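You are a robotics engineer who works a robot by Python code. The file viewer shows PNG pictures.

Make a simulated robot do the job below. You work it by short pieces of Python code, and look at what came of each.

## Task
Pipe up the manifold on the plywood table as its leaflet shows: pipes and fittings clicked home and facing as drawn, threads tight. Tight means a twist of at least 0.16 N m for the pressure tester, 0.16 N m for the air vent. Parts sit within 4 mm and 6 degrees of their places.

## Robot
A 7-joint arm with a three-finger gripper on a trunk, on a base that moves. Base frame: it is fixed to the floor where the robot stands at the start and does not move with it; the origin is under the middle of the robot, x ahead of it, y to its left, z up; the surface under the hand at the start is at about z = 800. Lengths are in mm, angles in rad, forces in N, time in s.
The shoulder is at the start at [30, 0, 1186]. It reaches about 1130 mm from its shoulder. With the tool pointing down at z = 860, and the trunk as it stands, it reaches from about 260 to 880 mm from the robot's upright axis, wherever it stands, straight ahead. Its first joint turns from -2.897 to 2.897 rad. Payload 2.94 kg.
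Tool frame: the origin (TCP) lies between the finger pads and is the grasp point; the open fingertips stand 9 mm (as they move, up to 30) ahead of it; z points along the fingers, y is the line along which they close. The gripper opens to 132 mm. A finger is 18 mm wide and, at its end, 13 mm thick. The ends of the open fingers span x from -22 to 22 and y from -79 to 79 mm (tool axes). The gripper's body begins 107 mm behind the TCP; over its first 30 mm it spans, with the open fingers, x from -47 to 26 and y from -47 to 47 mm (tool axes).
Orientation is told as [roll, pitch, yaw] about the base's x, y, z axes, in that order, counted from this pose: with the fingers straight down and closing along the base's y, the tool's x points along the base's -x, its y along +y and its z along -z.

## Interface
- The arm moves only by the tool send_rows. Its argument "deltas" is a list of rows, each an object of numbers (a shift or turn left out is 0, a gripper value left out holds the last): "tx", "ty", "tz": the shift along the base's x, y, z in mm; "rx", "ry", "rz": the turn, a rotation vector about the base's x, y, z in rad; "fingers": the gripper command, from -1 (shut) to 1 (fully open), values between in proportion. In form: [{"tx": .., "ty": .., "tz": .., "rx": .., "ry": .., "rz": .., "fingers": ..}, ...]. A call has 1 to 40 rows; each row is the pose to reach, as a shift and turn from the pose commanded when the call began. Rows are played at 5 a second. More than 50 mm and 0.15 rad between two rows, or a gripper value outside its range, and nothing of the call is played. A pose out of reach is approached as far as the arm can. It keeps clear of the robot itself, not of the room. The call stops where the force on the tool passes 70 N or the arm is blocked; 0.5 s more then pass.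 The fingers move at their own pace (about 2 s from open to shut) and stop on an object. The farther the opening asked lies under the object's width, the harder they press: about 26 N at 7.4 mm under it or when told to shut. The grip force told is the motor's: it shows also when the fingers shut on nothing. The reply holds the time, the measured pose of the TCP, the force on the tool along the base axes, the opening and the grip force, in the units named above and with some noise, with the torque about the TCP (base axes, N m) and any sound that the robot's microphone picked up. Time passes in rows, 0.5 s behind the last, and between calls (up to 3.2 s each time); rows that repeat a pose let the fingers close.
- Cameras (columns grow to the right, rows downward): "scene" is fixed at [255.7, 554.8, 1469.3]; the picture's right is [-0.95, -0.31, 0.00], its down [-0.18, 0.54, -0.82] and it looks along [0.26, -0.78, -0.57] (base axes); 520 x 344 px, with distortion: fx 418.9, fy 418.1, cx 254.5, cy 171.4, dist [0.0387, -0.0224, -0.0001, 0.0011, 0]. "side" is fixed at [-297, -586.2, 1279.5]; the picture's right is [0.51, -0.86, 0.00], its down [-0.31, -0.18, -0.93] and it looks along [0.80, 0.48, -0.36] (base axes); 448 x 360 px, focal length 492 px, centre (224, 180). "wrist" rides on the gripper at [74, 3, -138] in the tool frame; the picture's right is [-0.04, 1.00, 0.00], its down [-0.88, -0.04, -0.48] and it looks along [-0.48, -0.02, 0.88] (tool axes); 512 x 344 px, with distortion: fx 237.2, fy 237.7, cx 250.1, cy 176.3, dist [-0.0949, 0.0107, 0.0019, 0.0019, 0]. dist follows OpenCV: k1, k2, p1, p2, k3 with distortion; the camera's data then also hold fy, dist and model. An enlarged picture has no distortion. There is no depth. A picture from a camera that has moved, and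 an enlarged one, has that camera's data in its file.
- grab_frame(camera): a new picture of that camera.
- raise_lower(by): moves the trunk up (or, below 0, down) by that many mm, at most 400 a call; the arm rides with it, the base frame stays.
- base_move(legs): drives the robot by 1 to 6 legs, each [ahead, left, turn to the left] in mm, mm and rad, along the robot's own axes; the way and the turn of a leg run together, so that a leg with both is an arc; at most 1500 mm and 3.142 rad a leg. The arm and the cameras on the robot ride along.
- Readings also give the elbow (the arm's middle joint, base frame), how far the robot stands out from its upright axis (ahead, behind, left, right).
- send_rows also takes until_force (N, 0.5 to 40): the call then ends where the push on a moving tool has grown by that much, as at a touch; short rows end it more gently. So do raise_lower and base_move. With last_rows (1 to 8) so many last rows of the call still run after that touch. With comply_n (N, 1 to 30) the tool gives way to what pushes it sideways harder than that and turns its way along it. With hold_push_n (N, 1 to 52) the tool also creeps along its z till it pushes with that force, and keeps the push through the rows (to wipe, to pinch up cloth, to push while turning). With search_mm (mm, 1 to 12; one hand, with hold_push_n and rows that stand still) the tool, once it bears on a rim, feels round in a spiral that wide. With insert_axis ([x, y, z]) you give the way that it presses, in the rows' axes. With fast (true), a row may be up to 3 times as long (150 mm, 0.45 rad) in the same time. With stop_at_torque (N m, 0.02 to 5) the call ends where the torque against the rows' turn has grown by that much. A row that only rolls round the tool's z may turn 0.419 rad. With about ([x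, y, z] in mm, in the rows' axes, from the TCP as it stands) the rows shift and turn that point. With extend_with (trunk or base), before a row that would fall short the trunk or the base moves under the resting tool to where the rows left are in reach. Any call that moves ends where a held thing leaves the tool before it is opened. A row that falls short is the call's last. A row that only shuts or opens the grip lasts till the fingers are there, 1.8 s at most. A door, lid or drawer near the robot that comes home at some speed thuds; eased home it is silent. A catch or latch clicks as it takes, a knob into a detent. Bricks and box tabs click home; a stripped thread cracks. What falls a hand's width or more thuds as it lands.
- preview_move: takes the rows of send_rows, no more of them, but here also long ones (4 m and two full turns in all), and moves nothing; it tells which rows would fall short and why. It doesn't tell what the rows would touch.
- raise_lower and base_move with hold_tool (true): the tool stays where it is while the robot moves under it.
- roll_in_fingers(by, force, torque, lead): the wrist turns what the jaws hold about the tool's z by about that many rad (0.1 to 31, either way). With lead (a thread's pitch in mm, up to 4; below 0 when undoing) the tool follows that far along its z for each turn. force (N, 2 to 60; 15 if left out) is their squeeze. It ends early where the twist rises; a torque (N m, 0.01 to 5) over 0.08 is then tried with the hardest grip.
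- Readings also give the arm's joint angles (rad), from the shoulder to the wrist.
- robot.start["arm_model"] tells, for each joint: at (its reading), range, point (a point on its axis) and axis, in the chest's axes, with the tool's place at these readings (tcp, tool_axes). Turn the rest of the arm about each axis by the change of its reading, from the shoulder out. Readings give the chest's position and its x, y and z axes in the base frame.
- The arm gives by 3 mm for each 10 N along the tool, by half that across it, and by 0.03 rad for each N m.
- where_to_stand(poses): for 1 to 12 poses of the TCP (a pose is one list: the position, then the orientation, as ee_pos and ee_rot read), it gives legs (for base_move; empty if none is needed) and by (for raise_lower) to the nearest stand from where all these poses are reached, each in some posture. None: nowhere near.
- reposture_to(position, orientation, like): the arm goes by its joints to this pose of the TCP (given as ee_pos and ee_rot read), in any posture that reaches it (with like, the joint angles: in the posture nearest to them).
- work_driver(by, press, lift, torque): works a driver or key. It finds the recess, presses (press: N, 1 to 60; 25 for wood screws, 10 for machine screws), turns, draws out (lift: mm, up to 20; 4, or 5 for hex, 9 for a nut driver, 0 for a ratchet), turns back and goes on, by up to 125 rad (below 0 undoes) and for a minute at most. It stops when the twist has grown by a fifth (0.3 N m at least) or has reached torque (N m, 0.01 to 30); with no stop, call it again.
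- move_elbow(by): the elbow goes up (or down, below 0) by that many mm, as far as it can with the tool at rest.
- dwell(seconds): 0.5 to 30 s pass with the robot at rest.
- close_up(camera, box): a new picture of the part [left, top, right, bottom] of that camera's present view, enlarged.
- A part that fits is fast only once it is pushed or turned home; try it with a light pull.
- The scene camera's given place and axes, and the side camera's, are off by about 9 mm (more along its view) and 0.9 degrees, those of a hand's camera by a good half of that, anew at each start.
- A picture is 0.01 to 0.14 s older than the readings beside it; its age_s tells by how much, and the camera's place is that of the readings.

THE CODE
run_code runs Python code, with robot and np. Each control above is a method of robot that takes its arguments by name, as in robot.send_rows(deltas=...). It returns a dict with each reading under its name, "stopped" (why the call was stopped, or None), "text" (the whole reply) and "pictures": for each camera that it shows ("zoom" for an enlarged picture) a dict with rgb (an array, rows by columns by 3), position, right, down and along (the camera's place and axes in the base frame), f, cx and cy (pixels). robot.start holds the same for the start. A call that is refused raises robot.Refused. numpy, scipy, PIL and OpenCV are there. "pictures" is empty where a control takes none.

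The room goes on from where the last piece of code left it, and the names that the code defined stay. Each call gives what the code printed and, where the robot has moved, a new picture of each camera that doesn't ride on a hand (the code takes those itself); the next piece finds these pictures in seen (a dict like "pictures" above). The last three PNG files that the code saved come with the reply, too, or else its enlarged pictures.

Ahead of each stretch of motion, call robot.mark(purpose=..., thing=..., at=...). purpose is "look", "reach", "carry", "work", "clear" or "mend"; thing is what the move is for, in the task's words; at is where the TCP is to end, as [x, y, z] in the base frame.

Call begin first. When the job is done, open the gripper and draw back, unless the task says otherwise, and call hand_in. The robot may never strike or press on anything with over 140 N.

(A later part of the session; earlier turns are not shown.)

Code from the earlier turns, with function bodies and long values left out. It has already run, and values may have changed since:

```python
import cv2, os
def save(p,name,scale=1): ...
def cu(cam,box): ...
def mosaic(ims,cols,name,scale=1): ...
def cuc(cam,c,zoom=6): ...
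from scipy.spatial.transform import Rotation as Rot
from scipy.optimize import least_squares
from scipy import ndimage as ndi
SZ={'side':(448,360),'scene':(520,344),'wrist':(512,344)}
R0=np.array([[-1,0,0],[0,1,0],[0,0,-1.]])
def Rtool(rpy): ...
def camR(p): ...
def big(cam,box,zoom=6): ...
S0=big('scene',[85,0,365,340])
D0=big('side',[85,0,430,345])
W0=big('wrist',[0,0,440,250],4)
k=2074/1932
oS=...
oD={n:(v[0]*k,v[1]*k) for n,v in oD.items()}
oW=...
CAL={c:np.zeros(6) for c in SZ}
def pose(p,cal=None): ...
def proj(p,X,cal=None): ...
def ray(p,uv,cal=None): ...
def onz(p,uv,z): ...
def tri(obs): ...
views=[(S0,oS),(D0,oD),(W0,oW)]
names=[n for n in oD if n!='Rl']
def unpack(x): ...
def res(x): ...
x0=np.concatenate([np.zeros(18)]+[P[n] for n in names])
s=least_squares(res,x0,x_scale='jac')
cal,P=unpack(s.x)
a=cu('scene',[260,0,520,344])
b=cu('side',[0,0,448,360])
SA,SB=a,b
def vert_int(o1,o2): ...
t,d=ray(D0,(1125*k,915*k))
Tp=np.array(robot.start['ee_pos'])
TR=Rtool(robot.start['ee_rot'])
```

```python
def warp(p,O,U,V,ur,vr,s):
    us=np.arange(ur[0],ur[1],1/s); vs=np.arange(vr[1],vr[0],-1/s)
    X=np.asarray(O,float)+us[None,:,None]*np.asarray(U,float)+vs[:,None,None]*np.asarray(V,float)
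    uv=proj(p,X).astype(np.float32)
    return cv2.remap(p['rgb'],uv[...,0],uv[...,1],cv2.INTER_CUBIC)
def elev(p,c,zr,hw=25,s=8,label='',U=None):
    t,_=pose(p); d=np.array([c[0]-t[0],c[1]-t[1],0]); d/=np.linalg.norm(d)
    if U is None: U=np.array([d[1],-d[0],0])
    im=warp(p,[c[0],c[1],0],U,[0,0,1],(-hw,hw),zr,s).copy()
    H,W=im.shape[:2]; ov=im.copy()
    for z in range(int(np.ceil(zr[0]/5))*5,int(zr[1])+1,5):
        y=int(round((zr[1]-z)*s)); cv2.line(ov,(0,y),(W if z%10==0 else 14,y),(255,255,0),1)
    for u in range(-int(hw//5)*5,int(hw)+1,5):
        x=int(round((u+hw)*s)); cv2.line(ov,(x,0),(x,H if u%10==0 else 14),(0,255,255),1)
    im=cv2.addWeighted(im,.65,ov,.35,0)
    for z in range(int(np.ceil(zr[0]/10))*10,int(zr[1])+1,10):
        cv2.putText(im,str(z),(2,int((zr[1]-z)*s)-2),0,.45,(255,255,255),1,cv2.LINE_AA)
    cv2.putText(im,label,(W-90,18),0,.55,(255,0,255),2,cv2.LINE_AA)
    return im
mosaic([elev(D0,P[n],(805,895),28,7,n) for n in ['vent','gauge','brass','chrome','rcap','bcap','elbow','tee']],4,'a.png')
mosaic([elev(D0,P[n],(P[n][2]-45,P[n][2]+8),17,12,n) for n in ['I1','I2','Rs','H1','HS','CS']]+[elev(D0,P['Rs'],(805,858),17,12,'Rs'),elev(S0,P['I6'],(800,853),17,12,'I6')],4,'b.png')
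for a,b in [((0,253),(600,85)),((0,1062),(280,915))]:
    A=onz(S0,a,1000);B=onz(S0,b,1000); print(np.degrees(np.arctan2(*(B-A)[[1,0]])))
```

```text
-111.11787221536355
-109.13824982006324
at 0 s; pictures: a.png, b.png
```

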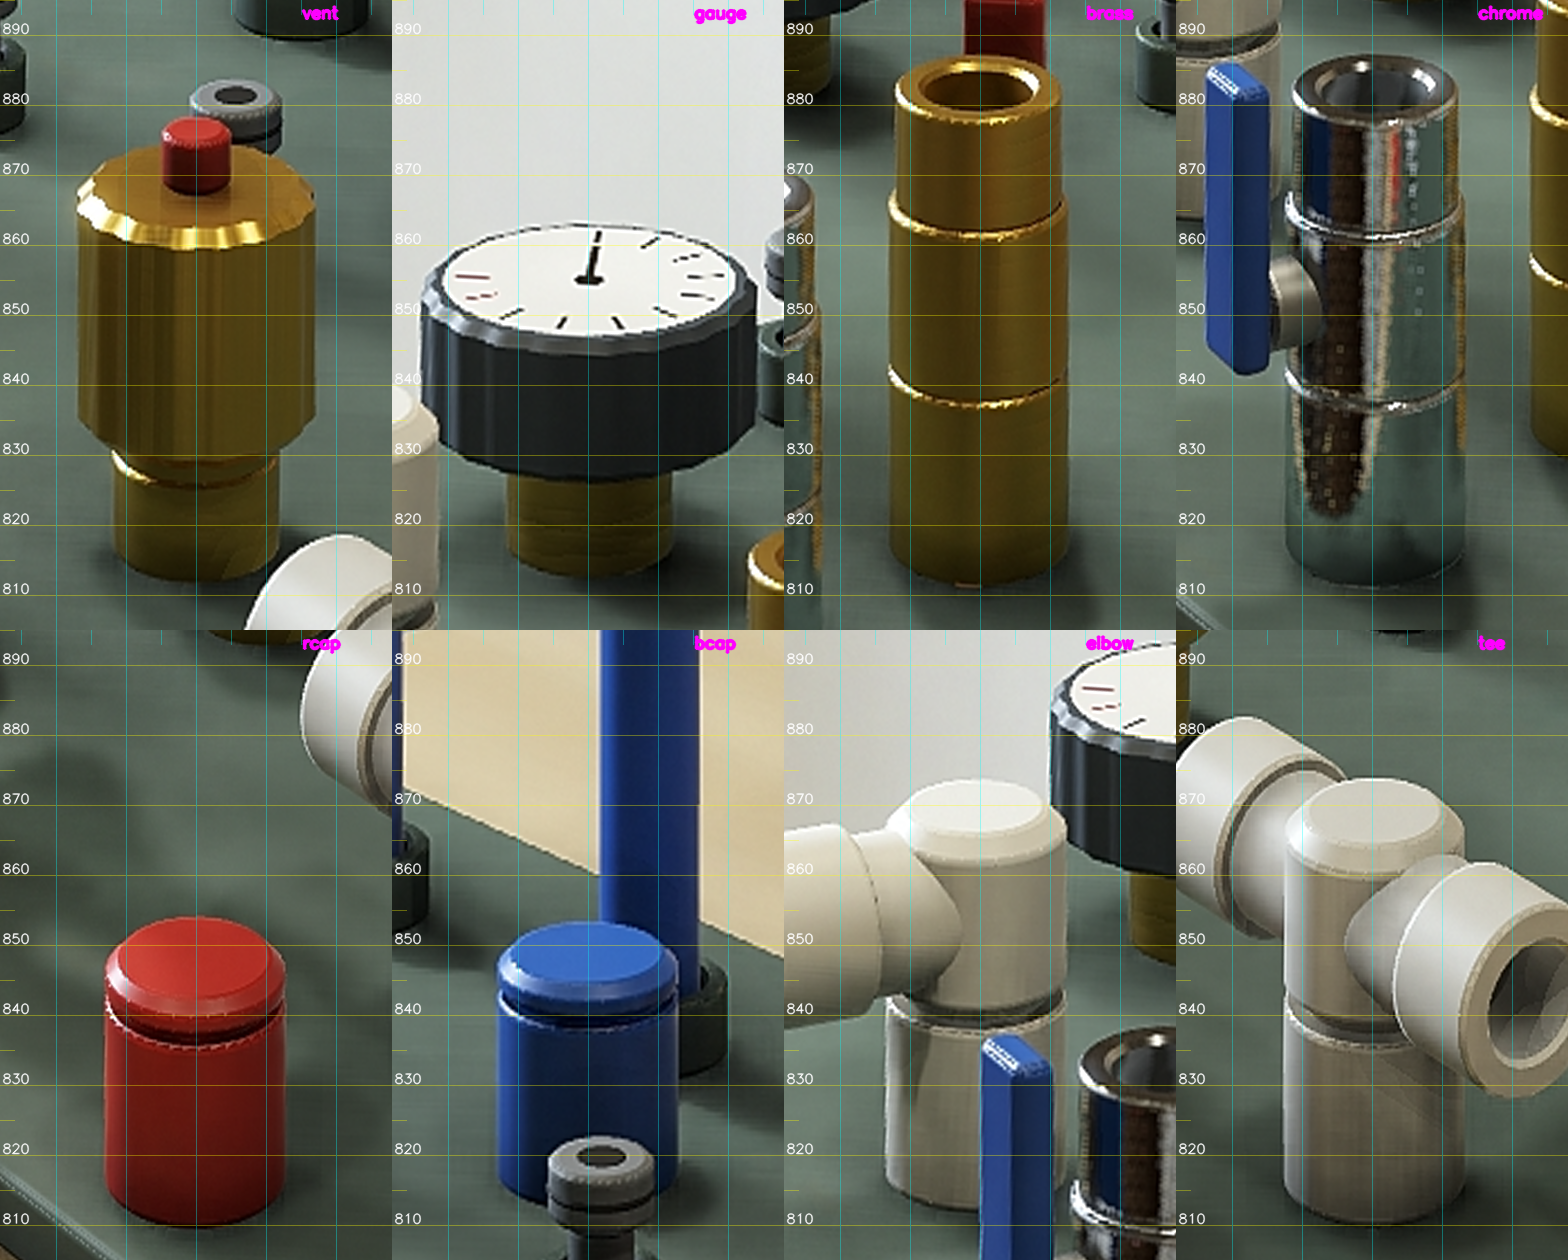

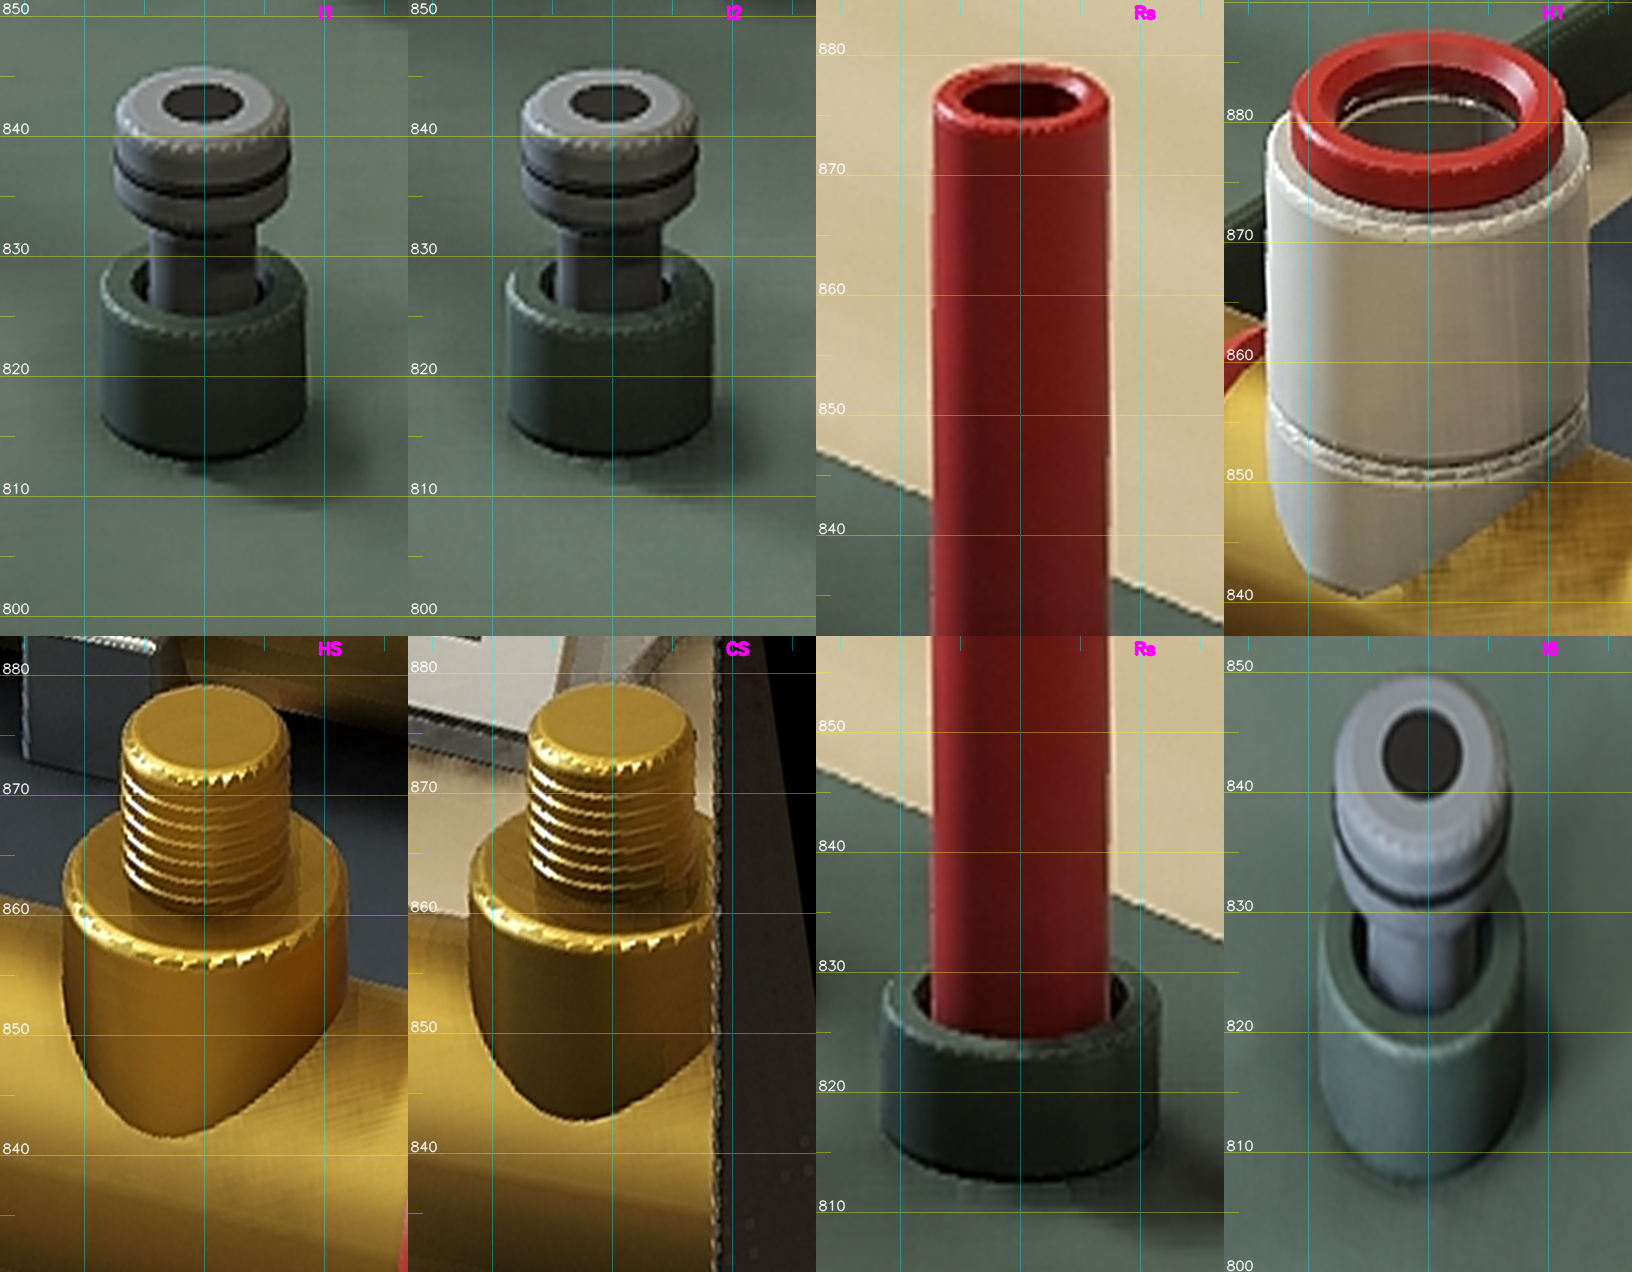

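```python
from scipy.interpolate import CubicSpline
from scipy.spatial.transform import Slerp
LOG=[]; ST={'r':robot.start,'cmd':np.array(robot.start['ee_pos'],float),'R':Rtool(robot.start['ee_rot']),'f':1.0}
def fing(w): return float(np.clip(2*w/132.-1,-1,1))
def Ryaw(deg): return Rot.from_euler('z',deg,degrees=True).as_matrix()@R0
def show(r,tag=''):
    print(tag,'t',r.get('time'),'pos',r.get('ee_pos'),'rot',np.degrees(r.get('ee_rot')).round(2),'F',r.get('force'),'T',r.get('torque'),'w',r.get('width'),'ff',r.get('finger_force'),'stopped',r['stopped'])
    known=('time','ee_pos','ee_rot','force:','torque:','width','finger_force','joint angles','elbow','trunk travel','robot x','stands out','chest')
    for l in r['text'].split('\n'):
        if not l.startswith(known): print('   |',l)
def note(r,tag=''):
    ST['r']=r; LOG.append((tag,{k:v for k,v in r.items() if k!='pictures'})); show(r,tag); return r
def resync():
    ST['cmd']=np.array(ST['r']['ee_pos'],float); ST['R']=Rtool(ST['r']['ee_rot'])
def mkrows(poses):
    rows=[]
    for p,R,f in poses:
        d=np.asarray(p)-ST['cmd']; rv=Rot.from_matrix(R@ST['R'].T).as_rotvec()
        row=dict(tx=float(d[0]),ty=float(d[1]),tz=float(d[2]),rx=float(rv[0]),ry=float(rv[1]),rz=float(rv[2]))
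        if f is not None: row['fingers']=float(f)
        rows.append(row)
    return rows
def play(poses,tag='',**kw):
    r=robot.send_rows(deltas=mkrows(poses),**kw); note(r,tag)
    fs=[f for _,_,f in poses if f is not None]
    if fs: ST['f']=fs[-1]
    if r['stopped'] or kw.get('hold_push_n') or kw.get('comply_n'): resync()
    else: ST['cmd']=np.array(poses[-1][0],float); ST['R']=poses[-1][1]
    return r
def curve(pts,rad=45):
    # polyline with rounded corners, densely sampled
    pts=[np.asarray(p,float) for p in pts]; out=[pts[0]]
    for i in range(1,len(pts)-1):
        a,b,c=pts[i-1:i+2]; l1=np.linalg.norm(b-a); l2=np.linalg.norm(c-b)
        r1=min(rad,l1*(0.5 if i>1 else 0.8)); r2=min(rad,l2*(0.5 if i<len(pts)-2 else 0.8))
        p0=b+(a-b)/l1*r1; p2=b+(c-b)/l2*r2
        for t in np.linspace(0,1,15): out.append((1-t)**2*p0+2*t*(1-t)*b+t*t*p2)
    out.append(pts[-1]); out=np.array(out)
    s=np.r_[0,np.cumsum(np.linalg.norm(np.diff(out,axis=0),axis=1))]
    return out,s
def plan(wps,R=None,f=None,vmax=42,acc=14,rspan=(0.0,0.9),fspan=(0.0,0.6),rad=45,start=None,R_from=None,f_from=None):
    p0=ST['cmd'] if start is None else start; Ra=ST['R'] if R_from is None else R_from; fa=ST['f'] if f_from is None else f_from
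    out,s=curve([p0]+list(wps),rad); L=s[-1]
    Rb=Ra if R is None else R; rv=Rot.from_matrix(Rb@Ra.T).as_rotvec()
    for n in range(1,80):
        v=np.minimum(np.minimum((np.arange(n)+.7)*acc,(n-np.arange(n)-.45)*acc),vmax)
        if v.sum()<L: continue
        u=np.cumsum(v)/v.sum(); tt=np.arange(1,n+1)/n
        w=np.clip((tt-rspan[0])/(rspan[1]-rspan[0]),0,1); w=0.5*w+0.5*w*w*(3-2*w)
        if np.max(np.diff(np.r_[0,w]))*np.linalg.norm(rv)<0.145: break
    g=np.clip((tt-fspan[0])/(fspan[1]-fspan[0]),0,1)
    return [(np.array([np.interp(ui*L,s,out[:,j]) for j in range(3)]),Rot.from_rotvec(rv*wi).as_matrix()@Ra,None if f is None else fa+(f-fa)*gi) for ui,wi,gi in zip(u,w,g)]
tgt=np.array([P['vent'][0],P['vent'][1],935.])
robot.mark(purpose='reach',thing='air vent',at=[float(tgt[0]),float(tgt[1]),872.])
ps=plan([tgt+[0,0,60],tgt],R=Ryaw(-45),f=fing(54),rspan=(0,1),fspan=(0,0.3)); print(len(ps))
r=play(ps,'to vent'); print(r['pictures'].keys()); print(ST['cmd'])
W1=big('wrist',[60,0,512,344],3); print(W1['n'],W1['position'],W1['right'],W1['along']); save(W1,'a.png')
```

```text
7
to vent t 2.6 pos [516.6, -40.0, 937.8] rot [ -0.11  -0.17 -45.15] F [-0.1, -0.2, -0.4] T [0.01, -0.04, 0.05] w 53.7 ff 0.1 stopped None
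   | joints allow a turn about the tool's z of: [2.269, -3.665]
dict_keys([])
[517.272 -39.16  935.   ]
16 [ 466.7   13.2 1074.8] [ 0.739  0.673 -0.   ] [ 0.321 -0.352 -0.879]
at 3 s; pictures: scene, side, a.png
```

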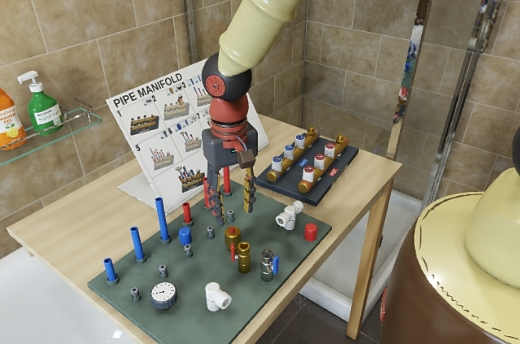

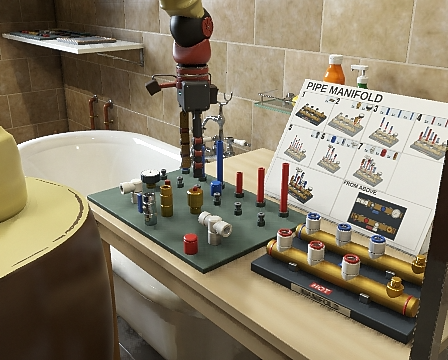

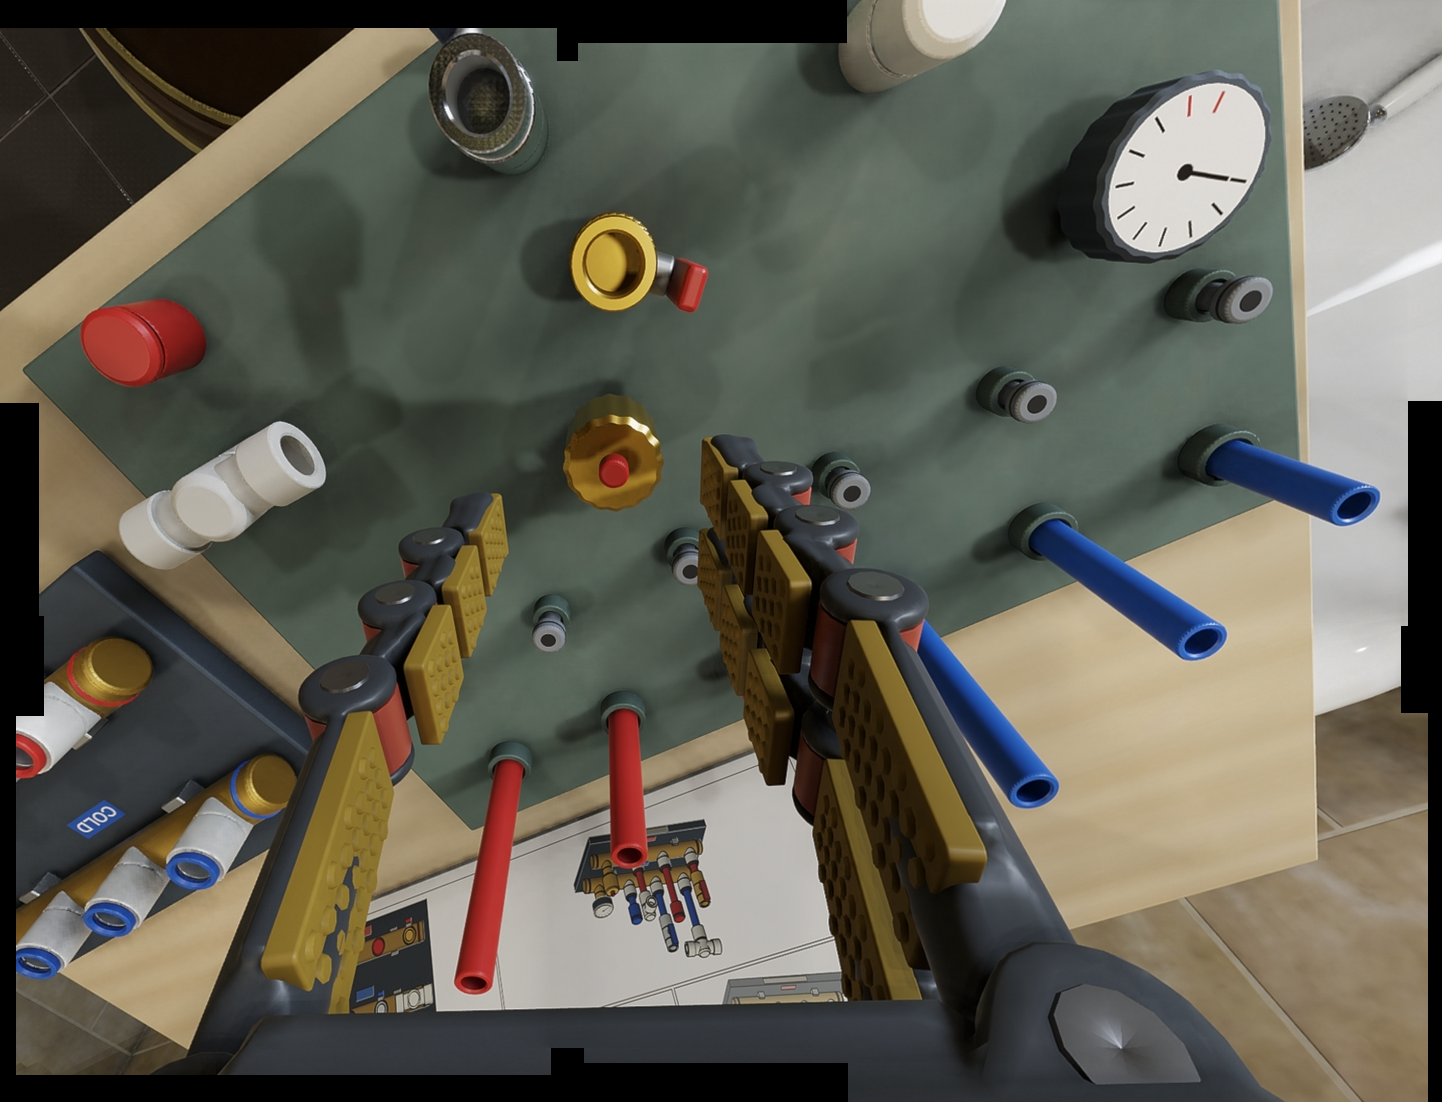

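```python
print(r['text'])
for p,rr in [(W0,robot.start),(W1,r)]:
    TR=Rtool(rr['ee_rot']); print(((p['position']-rr['ee_pos'])@TR).round(2),(TR.T@camR(p)).round(4).tolist())
# circle fitting in a rectified top view
KIND={}
for n in P:
    KIND[n]= ('ins' if n[0]=='I' else 'pipe' if n in('Bs','Bm','Bl','Rs','Rm','Rl') else 'sock' if n[0] in 'CH' and n[1] in '123' else 'stud' if n in('CS','HS') else 'cap' if n.endswith('cap') else 'valve' if n in('brass','chrome') else 'top' if n in('tee','elbow') else n)
def topview(p,X,hw=16,s=10): return warp(p,X,[0,-1,0],[1,0,0],(-hw,hw),(-hw,hw),s)
def tv(p,X,hw,label='',rs=(),px=240):
    s=px/2/hw; im=topview(p,X,hw,s).copy()[:px,:px]
    for r_ in rs: cv2.circle(im,(px*8,px*8),int(r_*s*16),(0,255,0),1,cv2.LINE_AA,4)
    cv2.drawMarker(im,(px//2,px//2),(0,255,0),cv2.MARKER_CROSS,8,1); cv2.putText(im,label,(2,14),0,.5,(255,0,255),1,cv2.LINE_AA); return im
ims=[]
for p in [S0,D0,W0,W1]:
    for n in ['I5','Bm','C1','rcap','tee','brass','vent','gauge']:
        ims.append(tv(p,P[n],{'gauge':28,'I5':10,'Bm':10}.get(n,16),n,px=220))
mosaic(ims,8,'a.png')
uv=proj(dict(cam='side',position=D0['position'],right=D0['right'],down=D0['down'],along=D0['along'],f=492,cx=224,cy=180),ST['cmd']); print(uv)
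def nat(cam,X):
    base={'side':D0,'scene':S0}.get(cam)
    K={'side':(492,492,224,180,np.zeros(5)),'scene':(418.9,418.1,254.5,171.4,np.array([0.0387,-0.0224,-0.0001,0.0011,0])),'wrist':(237.2,237.7,250.1,176.3,np.array([-0.0949,0.0107,0.0019,0.0019,0]))}[cam]
    if base is None:
        base=robot.grab_frame(camera='wrist')['pictures']['wrist']; base['cam']='wrist'
    t,R=pose(base); q=(np.atleast_2d(np.asarray(X,float))-t)@R
    uv,_=cv2.projectPoints(q,np.zeros(3),np.zeros(3),np.array([[K[0],0,K[2]],[0,K[1],K[3]],[0,0,1.]]),K[4]); return uv.reshape(-1,2).squeeze()
def look(cam,X,zoom=6):
    p=cuc(cam,nat(cam,X),zoom); p['cam']=cam; return p
tcp=np.array(r['ee_pos'])
s1=look('scene',tcp+[0,0,-15]); d1=look('side',tcp+[0,0,-15])
mosaic([s1,d1],2,'b.png',2)
```

```text
time: 2.6
ee_pos: [516.6, -40.0, 937.8]
ee_rot: [-0.002, -0.003, -0.788]
force: [-0.1, -0.2, -0.4]
torque: [0.01, -0.04, 0.05]
width: 53.7
finger_force: 0.1
joint angles: [0.086, 0.206, 0.559, 1.822, -0.003, 0.55, 0.707]
elbow: [263.7, -19.4, 1537.4]
joints allow a turn about the tool's z of: [2.269, -3.665]
trunk travel left (down, up): [-250.0, 290.0]
robot x, y, heading: [2.4, 2.9, -0.004]
stands out: [572.0, 270.0, 273.0, 270.0]
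chest position: [5.1, 2.1, 1185.6]
chest axes: [[1.0, 0.0, -0.0041], [0.0, 1.0, -0.0007], [0.0041, 0.0007, 1.0]]
[  74.37    1.77 -136.45] [[-0.0445, -0.8782, -0.4762], [0.999, -0.0389, -0.0215], [0.0004, -0.4767, 0.8791]]
[  72.5     1.87 -137.22] [[-0.0439, -0.8798, -0.4733], [0.999, -0.0394, -0.0194], [-0.0016, -0.4737, 0.8807]]
[194.576 161.486]
at 3 s; pictures: a.png
```

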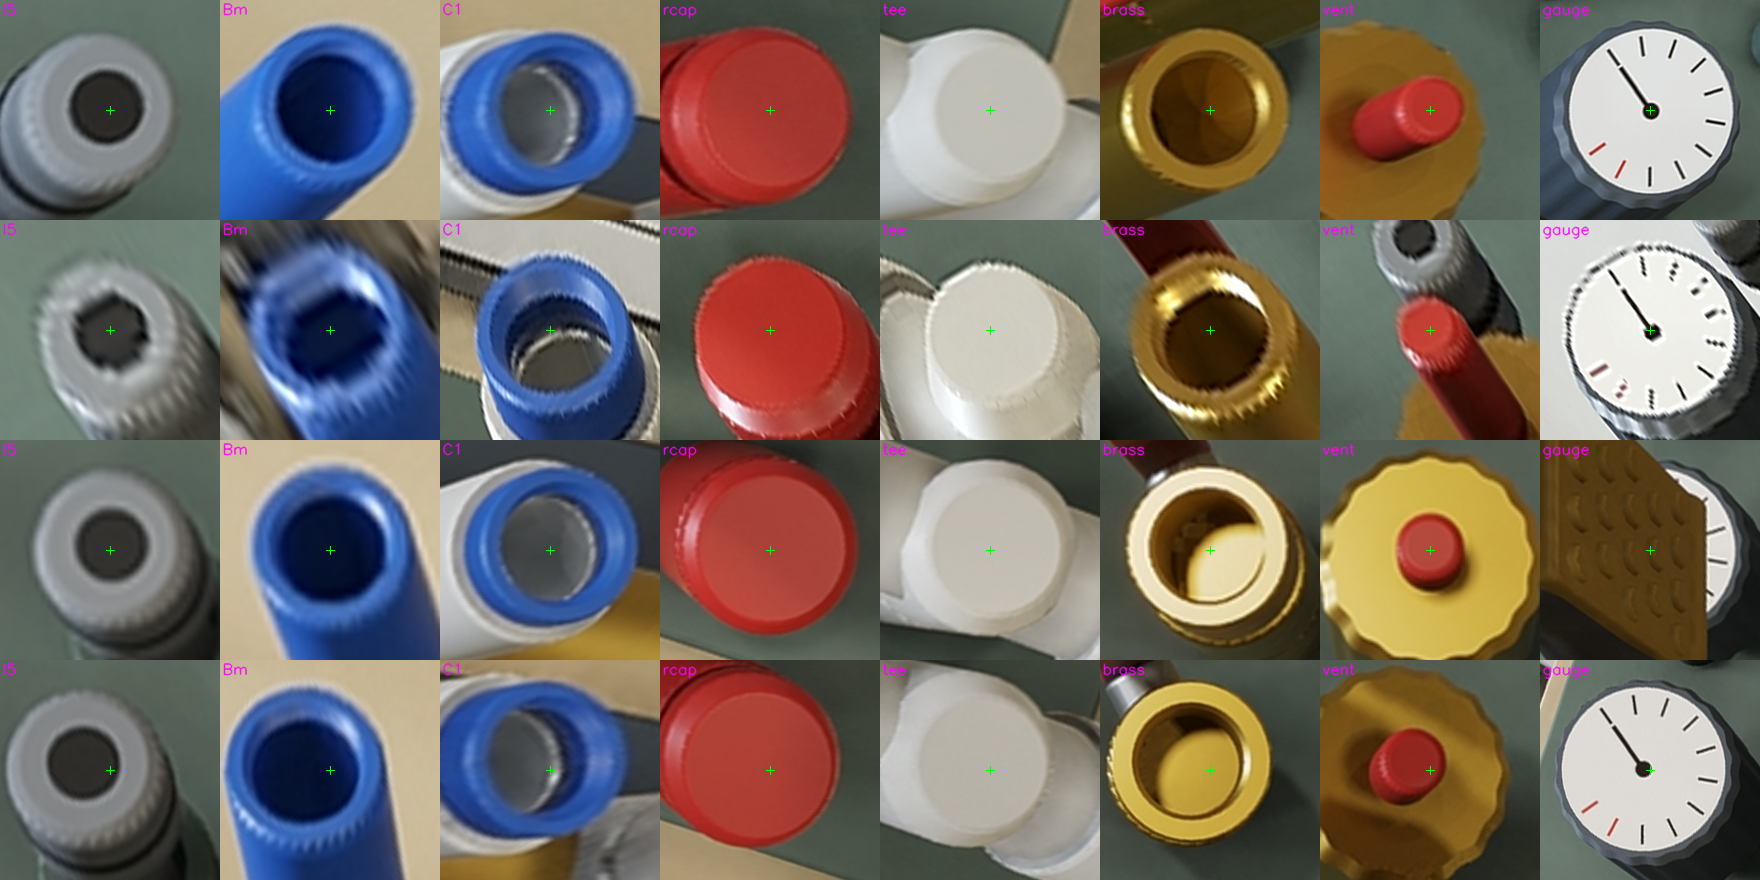

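View /workdir/runs/start0/b.png

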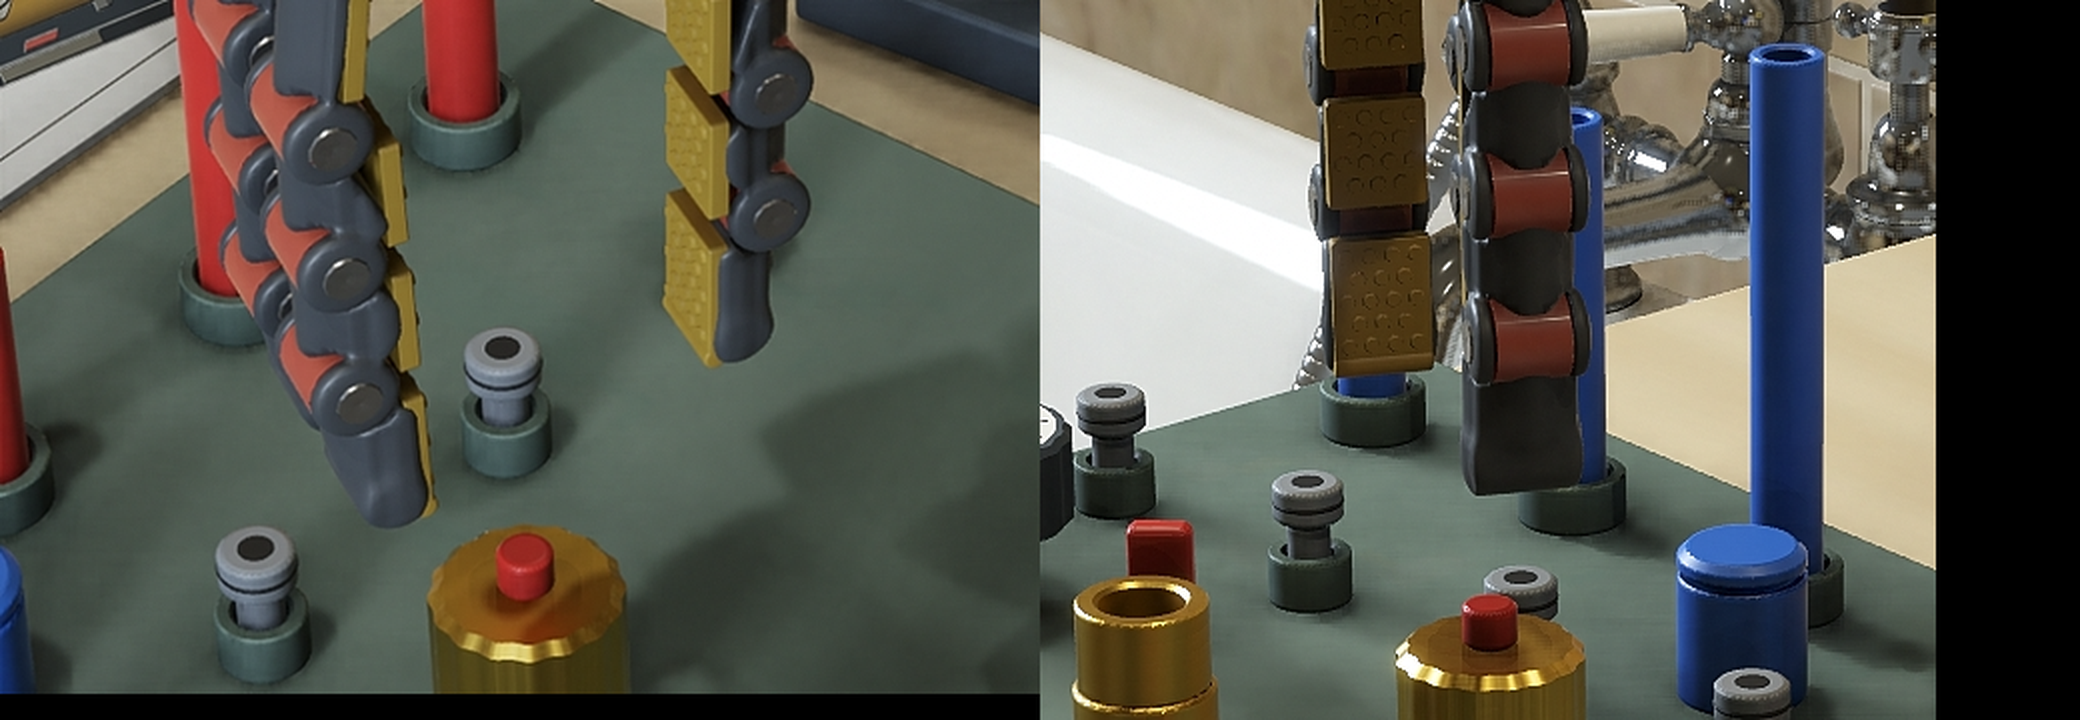

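```python
# (radius, dz, polarity or 0) of the edges used for each kind
EDG={'ins':[(3.35,0,1)],'pipe':[(4.85,-0.5,1)],'gauge':[(20.8,0,-1)],'cap':[(10.5,0,0)],'top':[(9.5,0,0)],'valve':[(11.2,0,0)],'sock':[(11.4,-0.7,0)],'stud':[(5.8,0,0)],'vent':[(3.9,0,0)]}
def fitc(p,X,r0,dz=0,pol=0,search=4.,arc=None,dr=0.6):
    X=np.asarray(X,float)+[0,0,dz]; s=10; hw=r0+search+3
    t,R=pose(p)
    if (X-t)@R[:,2]<30: return None
    uv=proj(p,X); H,W=p['rgb'].shape[:2]
    if not(0<uv[0]<W and 0<uv[1]<H): return None
    im=warp(p,X,[1,0,0],[0,-1,0],(-hw,hw),(-hw,hw),s).astype(np.float32)  # col=+x,row=+y
    valid=ndi.binary_erosion(im.sum(2)>0,iterations=6)
    im=cv2.GaussianBlur(np.sqrt(im+10),(0,0),2.2)
    gx=cv2.Sobel(im,cv2.CV_32F,1,0)*valid[...,None]; gy=cv2.Sobel(im,cv2.CV_32F,0,1)*valid[...,None]
    th=np.linspace(0,2*np.pi,72,endpoint=False)
    if arc is not None:
        v=np.arctan2(*(X-t)[[1,0]]); th=v+np.linspace(-arc,arc,60)
    c,sn=np.cos(th),np.sin(th)
    def score(cx,cy,rr):
        cx,cy,rr=[np.asarray(a,np.float32).reshape(-1,1) for a in np.broadcast_arrays(cx,cy,rr)]
        mx=((cx+hw+rr*c)*s).astype(np.float32); my=((cy+hw+rr*sn)*s).astype(np.float32)
        g=cv2.remap(gx,mx,my,cv2.INTER_CUBIC)*c[None,:,None]+cv2.remap(gy,mx,my,cv2.INTER_CUBIC)*sn[None,:,None]
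        g=np.maximum(pol*g.sum(2)/1.732,0) if pol else np.linalg.norm(g,axis=2)
        return np.sqrt(g+.02).mean(1)
    a=np.arange(-search,search+.01,.2); A,B=np.meshgrid(a,a); sc=score(A.ravel(),B.ravel(),r0); i=sc.argmax(); b=np.array([A.ravel()[i],B.ravel()[i],r0])
    for st in (.1,.04):
        a=np.arange(-5,6)*st; A,B,C=np.meshgrid(a+b[0],a+b[1],np.clip(a+b[2],r0-dr,r0+dr)); sc=score(A.ravel(),B.ravel(),C.ravel()); i=sc.argmax(); b=np.array([A.ravel()[i],B.ravel()[i],C.ravel()[i]])
    return X+[b[0],b[1],-dz],b[2],sc[i]
def fitn(p,n,X=None,search=3.5):
    r0,dz,pol=EDG[KIND[n]][0]
    return fitc(p,P[n] if X is None else X,r0,dz,pol,search,arc=1.9 if KIND[n]=='sock' else None)
def autoobs(p,ns,search=3.5,ims=None):
    o={}
    for n in ns:
        q=fitn(p,n,search=search)
        if q is None: continue
        o[n]=proj(p,q[0])
        if ims is not None:
            dz=EDG[KIND[n]][0][1]; ims.append(tv(p,q[0]+[0,0,dz],max(q[1]*1.35,9),'%s %.1f %.1f'%(n,q[1],q[2]),[q[1]],px=140))
    return o
good=[n for n in P if KIND[n] in('ins','pipe','gauge','cap','top','sock','stud')]
ims=[]
aS=autoobs(S0,[n for n in good if n!='Rl'],1.5,ims); aD=autoobs(D0,[n for n in good],1.5,ims)
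aW0=autoobs(W0,[n for n in good if n not in('Rl','I6','gauge','H3')],1.5,ims)
aW1=autoobs(W1,[n for n in good if n not in('I1','I3','bcap','H1','H2','H3','elbow','CS','HS')],3.5,ims)
mosaic(ims,12,'a.png')
```

```text
at 3 s; pictures: a.png
```

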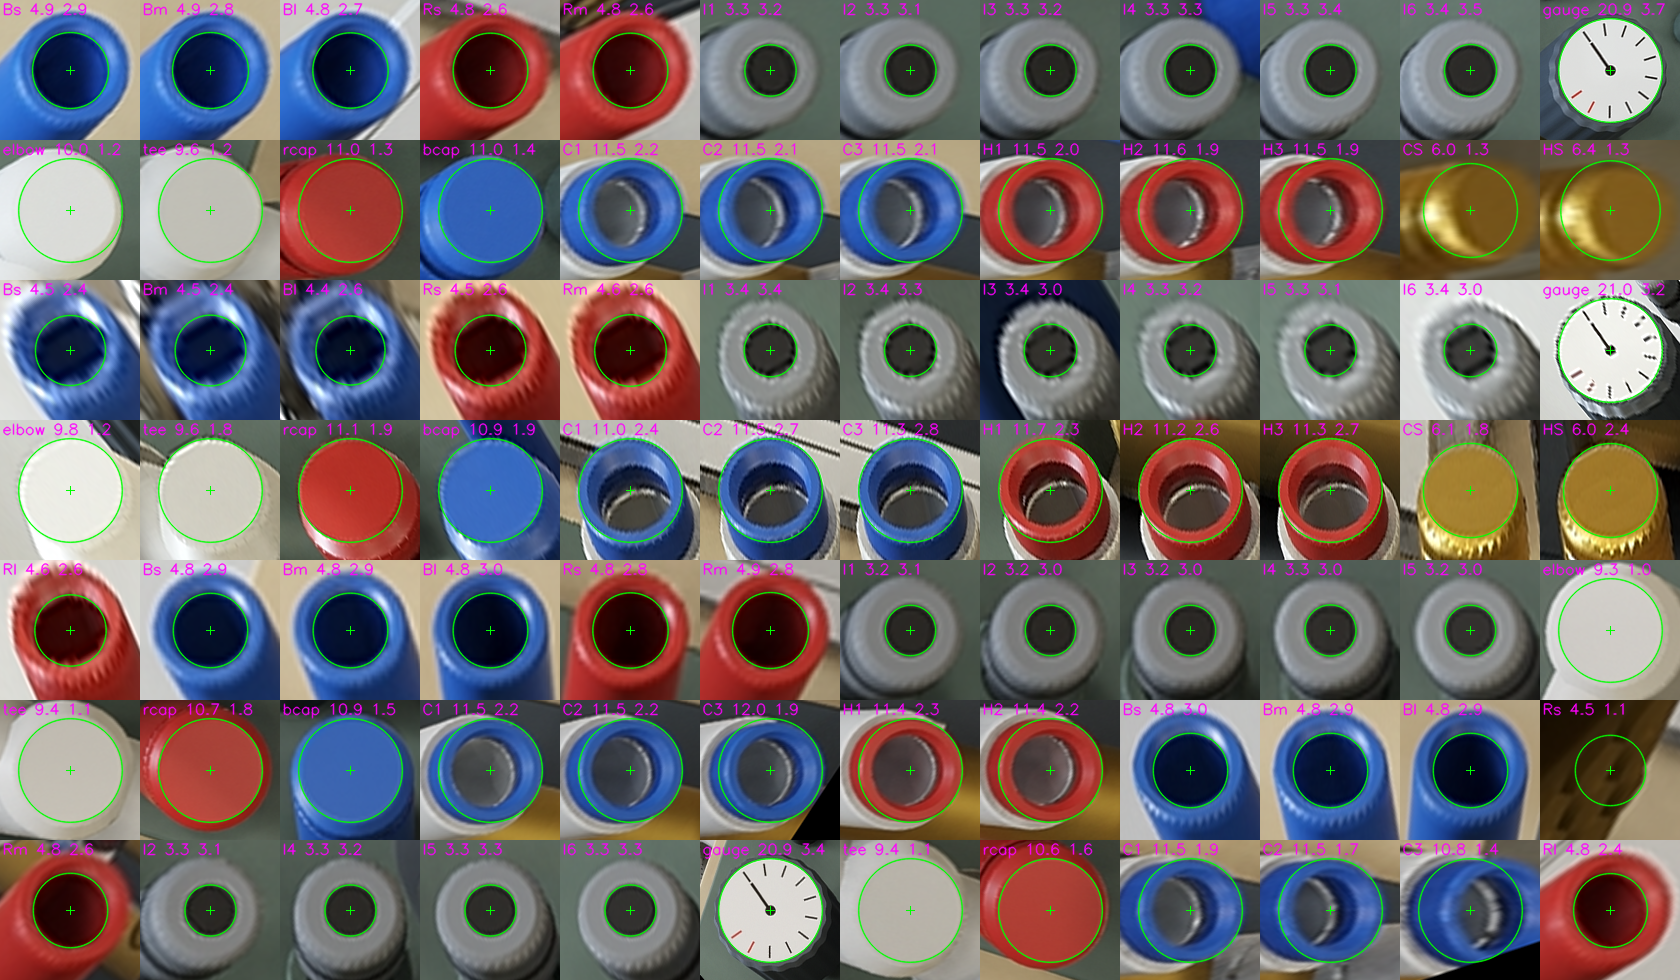

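```python
aW1.pop('Rs');aW1.pop('C3'); aW0.pop('C3')
for n in ['vent','brass','chrome']: aS[n]=np.array(oS[n]);aD[n]=np.array(oD[n]);aW0[n]=np.array(oW[n])
aW1['vent']=np.array([614,470]); aW1['brass']=np.array([614,264])
for n in ['CS','HS']: aS[n]=np.array(oS[n])
VIEWS=[(S0,aS),(D0,aD),(W0,aW0),(W1,aW1)]
GROUPS=[['I1','I2','I3','I4','I5','I6'],['C1','C2','C3','H1','H2','H3'],['Bs','Rs'],['Bm','Rm'],['Bl','Rl'],['rcap','bcap'],['CS','HS'],['tee','elbow'],['brass','chrome']]
def pose(p,cal=None,own=None):
    c=(cal or CAL)[p['cam']]
    own=p.get('own') if own is None else own
    if own is not None: c=c+own
    if '_R' not in p: p['_R']=camR(p)
    R=p['_R']
    return np.array(p['position'])+R@c[:3], R@Rot.from_rotvec(c[3:]).as_matrix()
def pj(p,t,R,X):
    q=(X-t)@R; return np.stack([q[...,0]/q[...,2]*p['f']+p['cx'],q[...,1]/q[...,2]*p['f']+p['cy']],-1),q[...,2]
SIGW=np.array([.5,.5,.5,.0015,.0015,.0015])
EXTRA=[]
def BA(verbose=True):
    ns=sorted({n for p,o in VIEWS for n in o}); wv=[i for i,(p,o) in enumerate(VIEWS) if p['cam']=='wrist']
    def unpack(x):
        cal={c:x[6*i:6*i+6] for i,c in enumerate(['scene','side','wrist'])}
        own={v:x[18+6*i:24+6*i] for i,v in enumerate(wv)}; b=18+6*len(wv)
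        return cal,own,{n:x[b+3*i:b+3+3*i] for i,n in enumerate(ns)}
    def res(x):
        cal,own,Q=unpack(x); out=[]
        for i,(p,o) in enumerate(VIEWS):
            t,R=pose(p,cal,own.get(i,np.zeros(6))); uv,z=pj(p,t,R,np.array([Q[n] for n in o]))
            sg=np.array([.08 if KIND[n] in('ins','gauge') else .15 if KIND[n] in('pipe','sock') else .3 for n in o])*(1 if p['cam']=='wrist' else 1.3)
            e=(uv-np.array(list(o.values())))*(z/p['f']/sg)[:,None]; out.append((e/np.sqrt(1+np.abs(e)/3)).ravel())
        for c,s in [('scene',1),('side',1),('wrist',.55)]: out.append(cal[c]/(s*np.array([5,5,8,.009,.009,.009])))
        for v in wv: out.append(own[v]/SIGW)
        for g in GROUPS:
            z=np.array([Q[n][2] for n in g]); out.append((z-z.mean())/0.15)
        for fn in EXTRA: out.append(fn(cal,own,Q))
        return np.concatenate(out)
    x0=np.concatenate([CAL['scene'],CAL['side'],CAL['wrist']]+[VIEWS[v][0].get('own',np.zeros(6)) for v in wv]+[P[n] for n in ns])
    s=least_squares(res,x0,x_scale='jac'); cal,own,Q=unpack(s.x); CAL.update(cal); P.update(Q)
    for v in wv: VIEWS[v][0]['own']=own[v]
    sd=np.sqrt(np.diag(np.linalg.inv(s.jac.T@s.jac))); c_,o_,q_=unpack(sd)
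    if verbose:
        print('rms',np.sqrt(np.mean(s.fun**2)));
        for c in CAL: print(c,CAL[c][:3].round(2),(CAL[c][3:]*1e3).round(1),'+-',c_[c][:3].round(1),(c_[c][3:]*1e3).round(1))
        for v in wv: print('own',v,own[v][:3].round(2),(own[v][3:]*1e3).round(1))
        print('sd I3',q_['I3'],'C1',q_['C1'])
        print('spacing',np.linalg.norm(P['I1']-P['I6'])/5,np.linalg.norm(P['C1']-P['C3'])/2,np.linalg.norm(P['C2']-P['H2']),(P['Bl']-P['Bs'])[2])
BA()
for n in P: print(n,P[n].round(1),end='; ')
def drawf(p,T,R,w,tip,scale=2,col=(0,255,0)):
    im=cv2.resize(p['rgb'],None,fx=scale,fy=scale,interpolation=cv2.INTER_CUBIC)
    for x0,x1,y in [(-9,9,-w/2),(4,22,w/2),(-22,-4,w/2)]:
        Q=np.array([[x0,y,tip-24],[x0,y,tip],[x1,y,tip],[x1,y,tip-24]])@R.T+T
        uv=(proj(p,Q)+.5)*scale-.5; cv2.polylines(im,[np.round(uv*16).astype(np.int32)],True,col,1,cv2.LINE_AA,4)
    return im
TR=Rtool(r['ee_rot'])
mosaic([drawf(s1,tcp,TR,53.7,29,1.8),drawf(d1,tcp,TR,53.7,29,1.8)],2,'a.png')
w1=look('wrist',tcp+[0,0,-15],3)
w1['own']=W1['own']
save(drawf(w1,tcp,TR,53.7,29,2.5),'b.png')
```

```text
rms 0.4216756213830483
side [0.66 1.96 2.14] [-8.3  5.9 -1.2] +- [2.9 2.7 4. ] [1.  2.8 1.5]
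scene [-2.6  -3.25  1.51] [ -0.5 -18.6  -3. ] +- [2.3 2.5 3.5] [1.3 2.6 2. ]
wrist [-0.05  1.82  2.67] [-1.9 -1.4  2.1] +- [1.  1.5 2.5] [1.7 1.8 2.7]
own 2 [ 0.14  0.07 -0.05] [ 0.6  0.3 -0.2]
own 3 [-0.14 -0.01  0.08] [-0.8 -0.5  0.4]
sd I3 [1.133 1.038 3.001] C1 [1.293 1.369 2.943]
spacing 69.60598763675621 64.57922542351481 89.3282542850177 59.67834206838586
Bs [711.9 120.  875.6]; Bm [690.3  53.8 905.5]; Bl [668.7 -12.4 935.3]; Rs [647.1 -78.5 875.6]; Rm [ 625.5 -144.7  905.4]; I1 [ 537.8 -189.3  841.9]; I2 [ 559.4 -123.2  841.9]; I3 [581. -57. 842.]; I4 [602.6   9.2 841.9]; I5 [624.2  75.4 841.9]; I6 [645.8 141.6 842. ]; gauge [586.2 136.2 854. ]; vent [519.5 -38.5 875.2]; brass [477.3   6.6 882. ]; chrome [426.7  12.  882.1]; elbow [499.8 107.9 869. ]; tee [ 425.  -146.6  869. ]; rcap [ 371.5 -126.3  847.8]; bcap [627.2 -26.5 847.8]; C1 [ 505.2 -313.1  881.9]; C2 [ 491.  -376.1  881.9]; C3 [ 476.9 -439.2  881.9]; H1 [ 418.  -293.5  881.9]; H2 [ 403.9 -356.4  881.9]; H3 [ 389.8 -419.6  881.9]; CS [ 460.9 -512.   875. ]; HS [ 373.7 -492.1  875. ]; Rl [ 603.9 -210.9  935.3];
at 3 s; pictures: a.png, b.png
```

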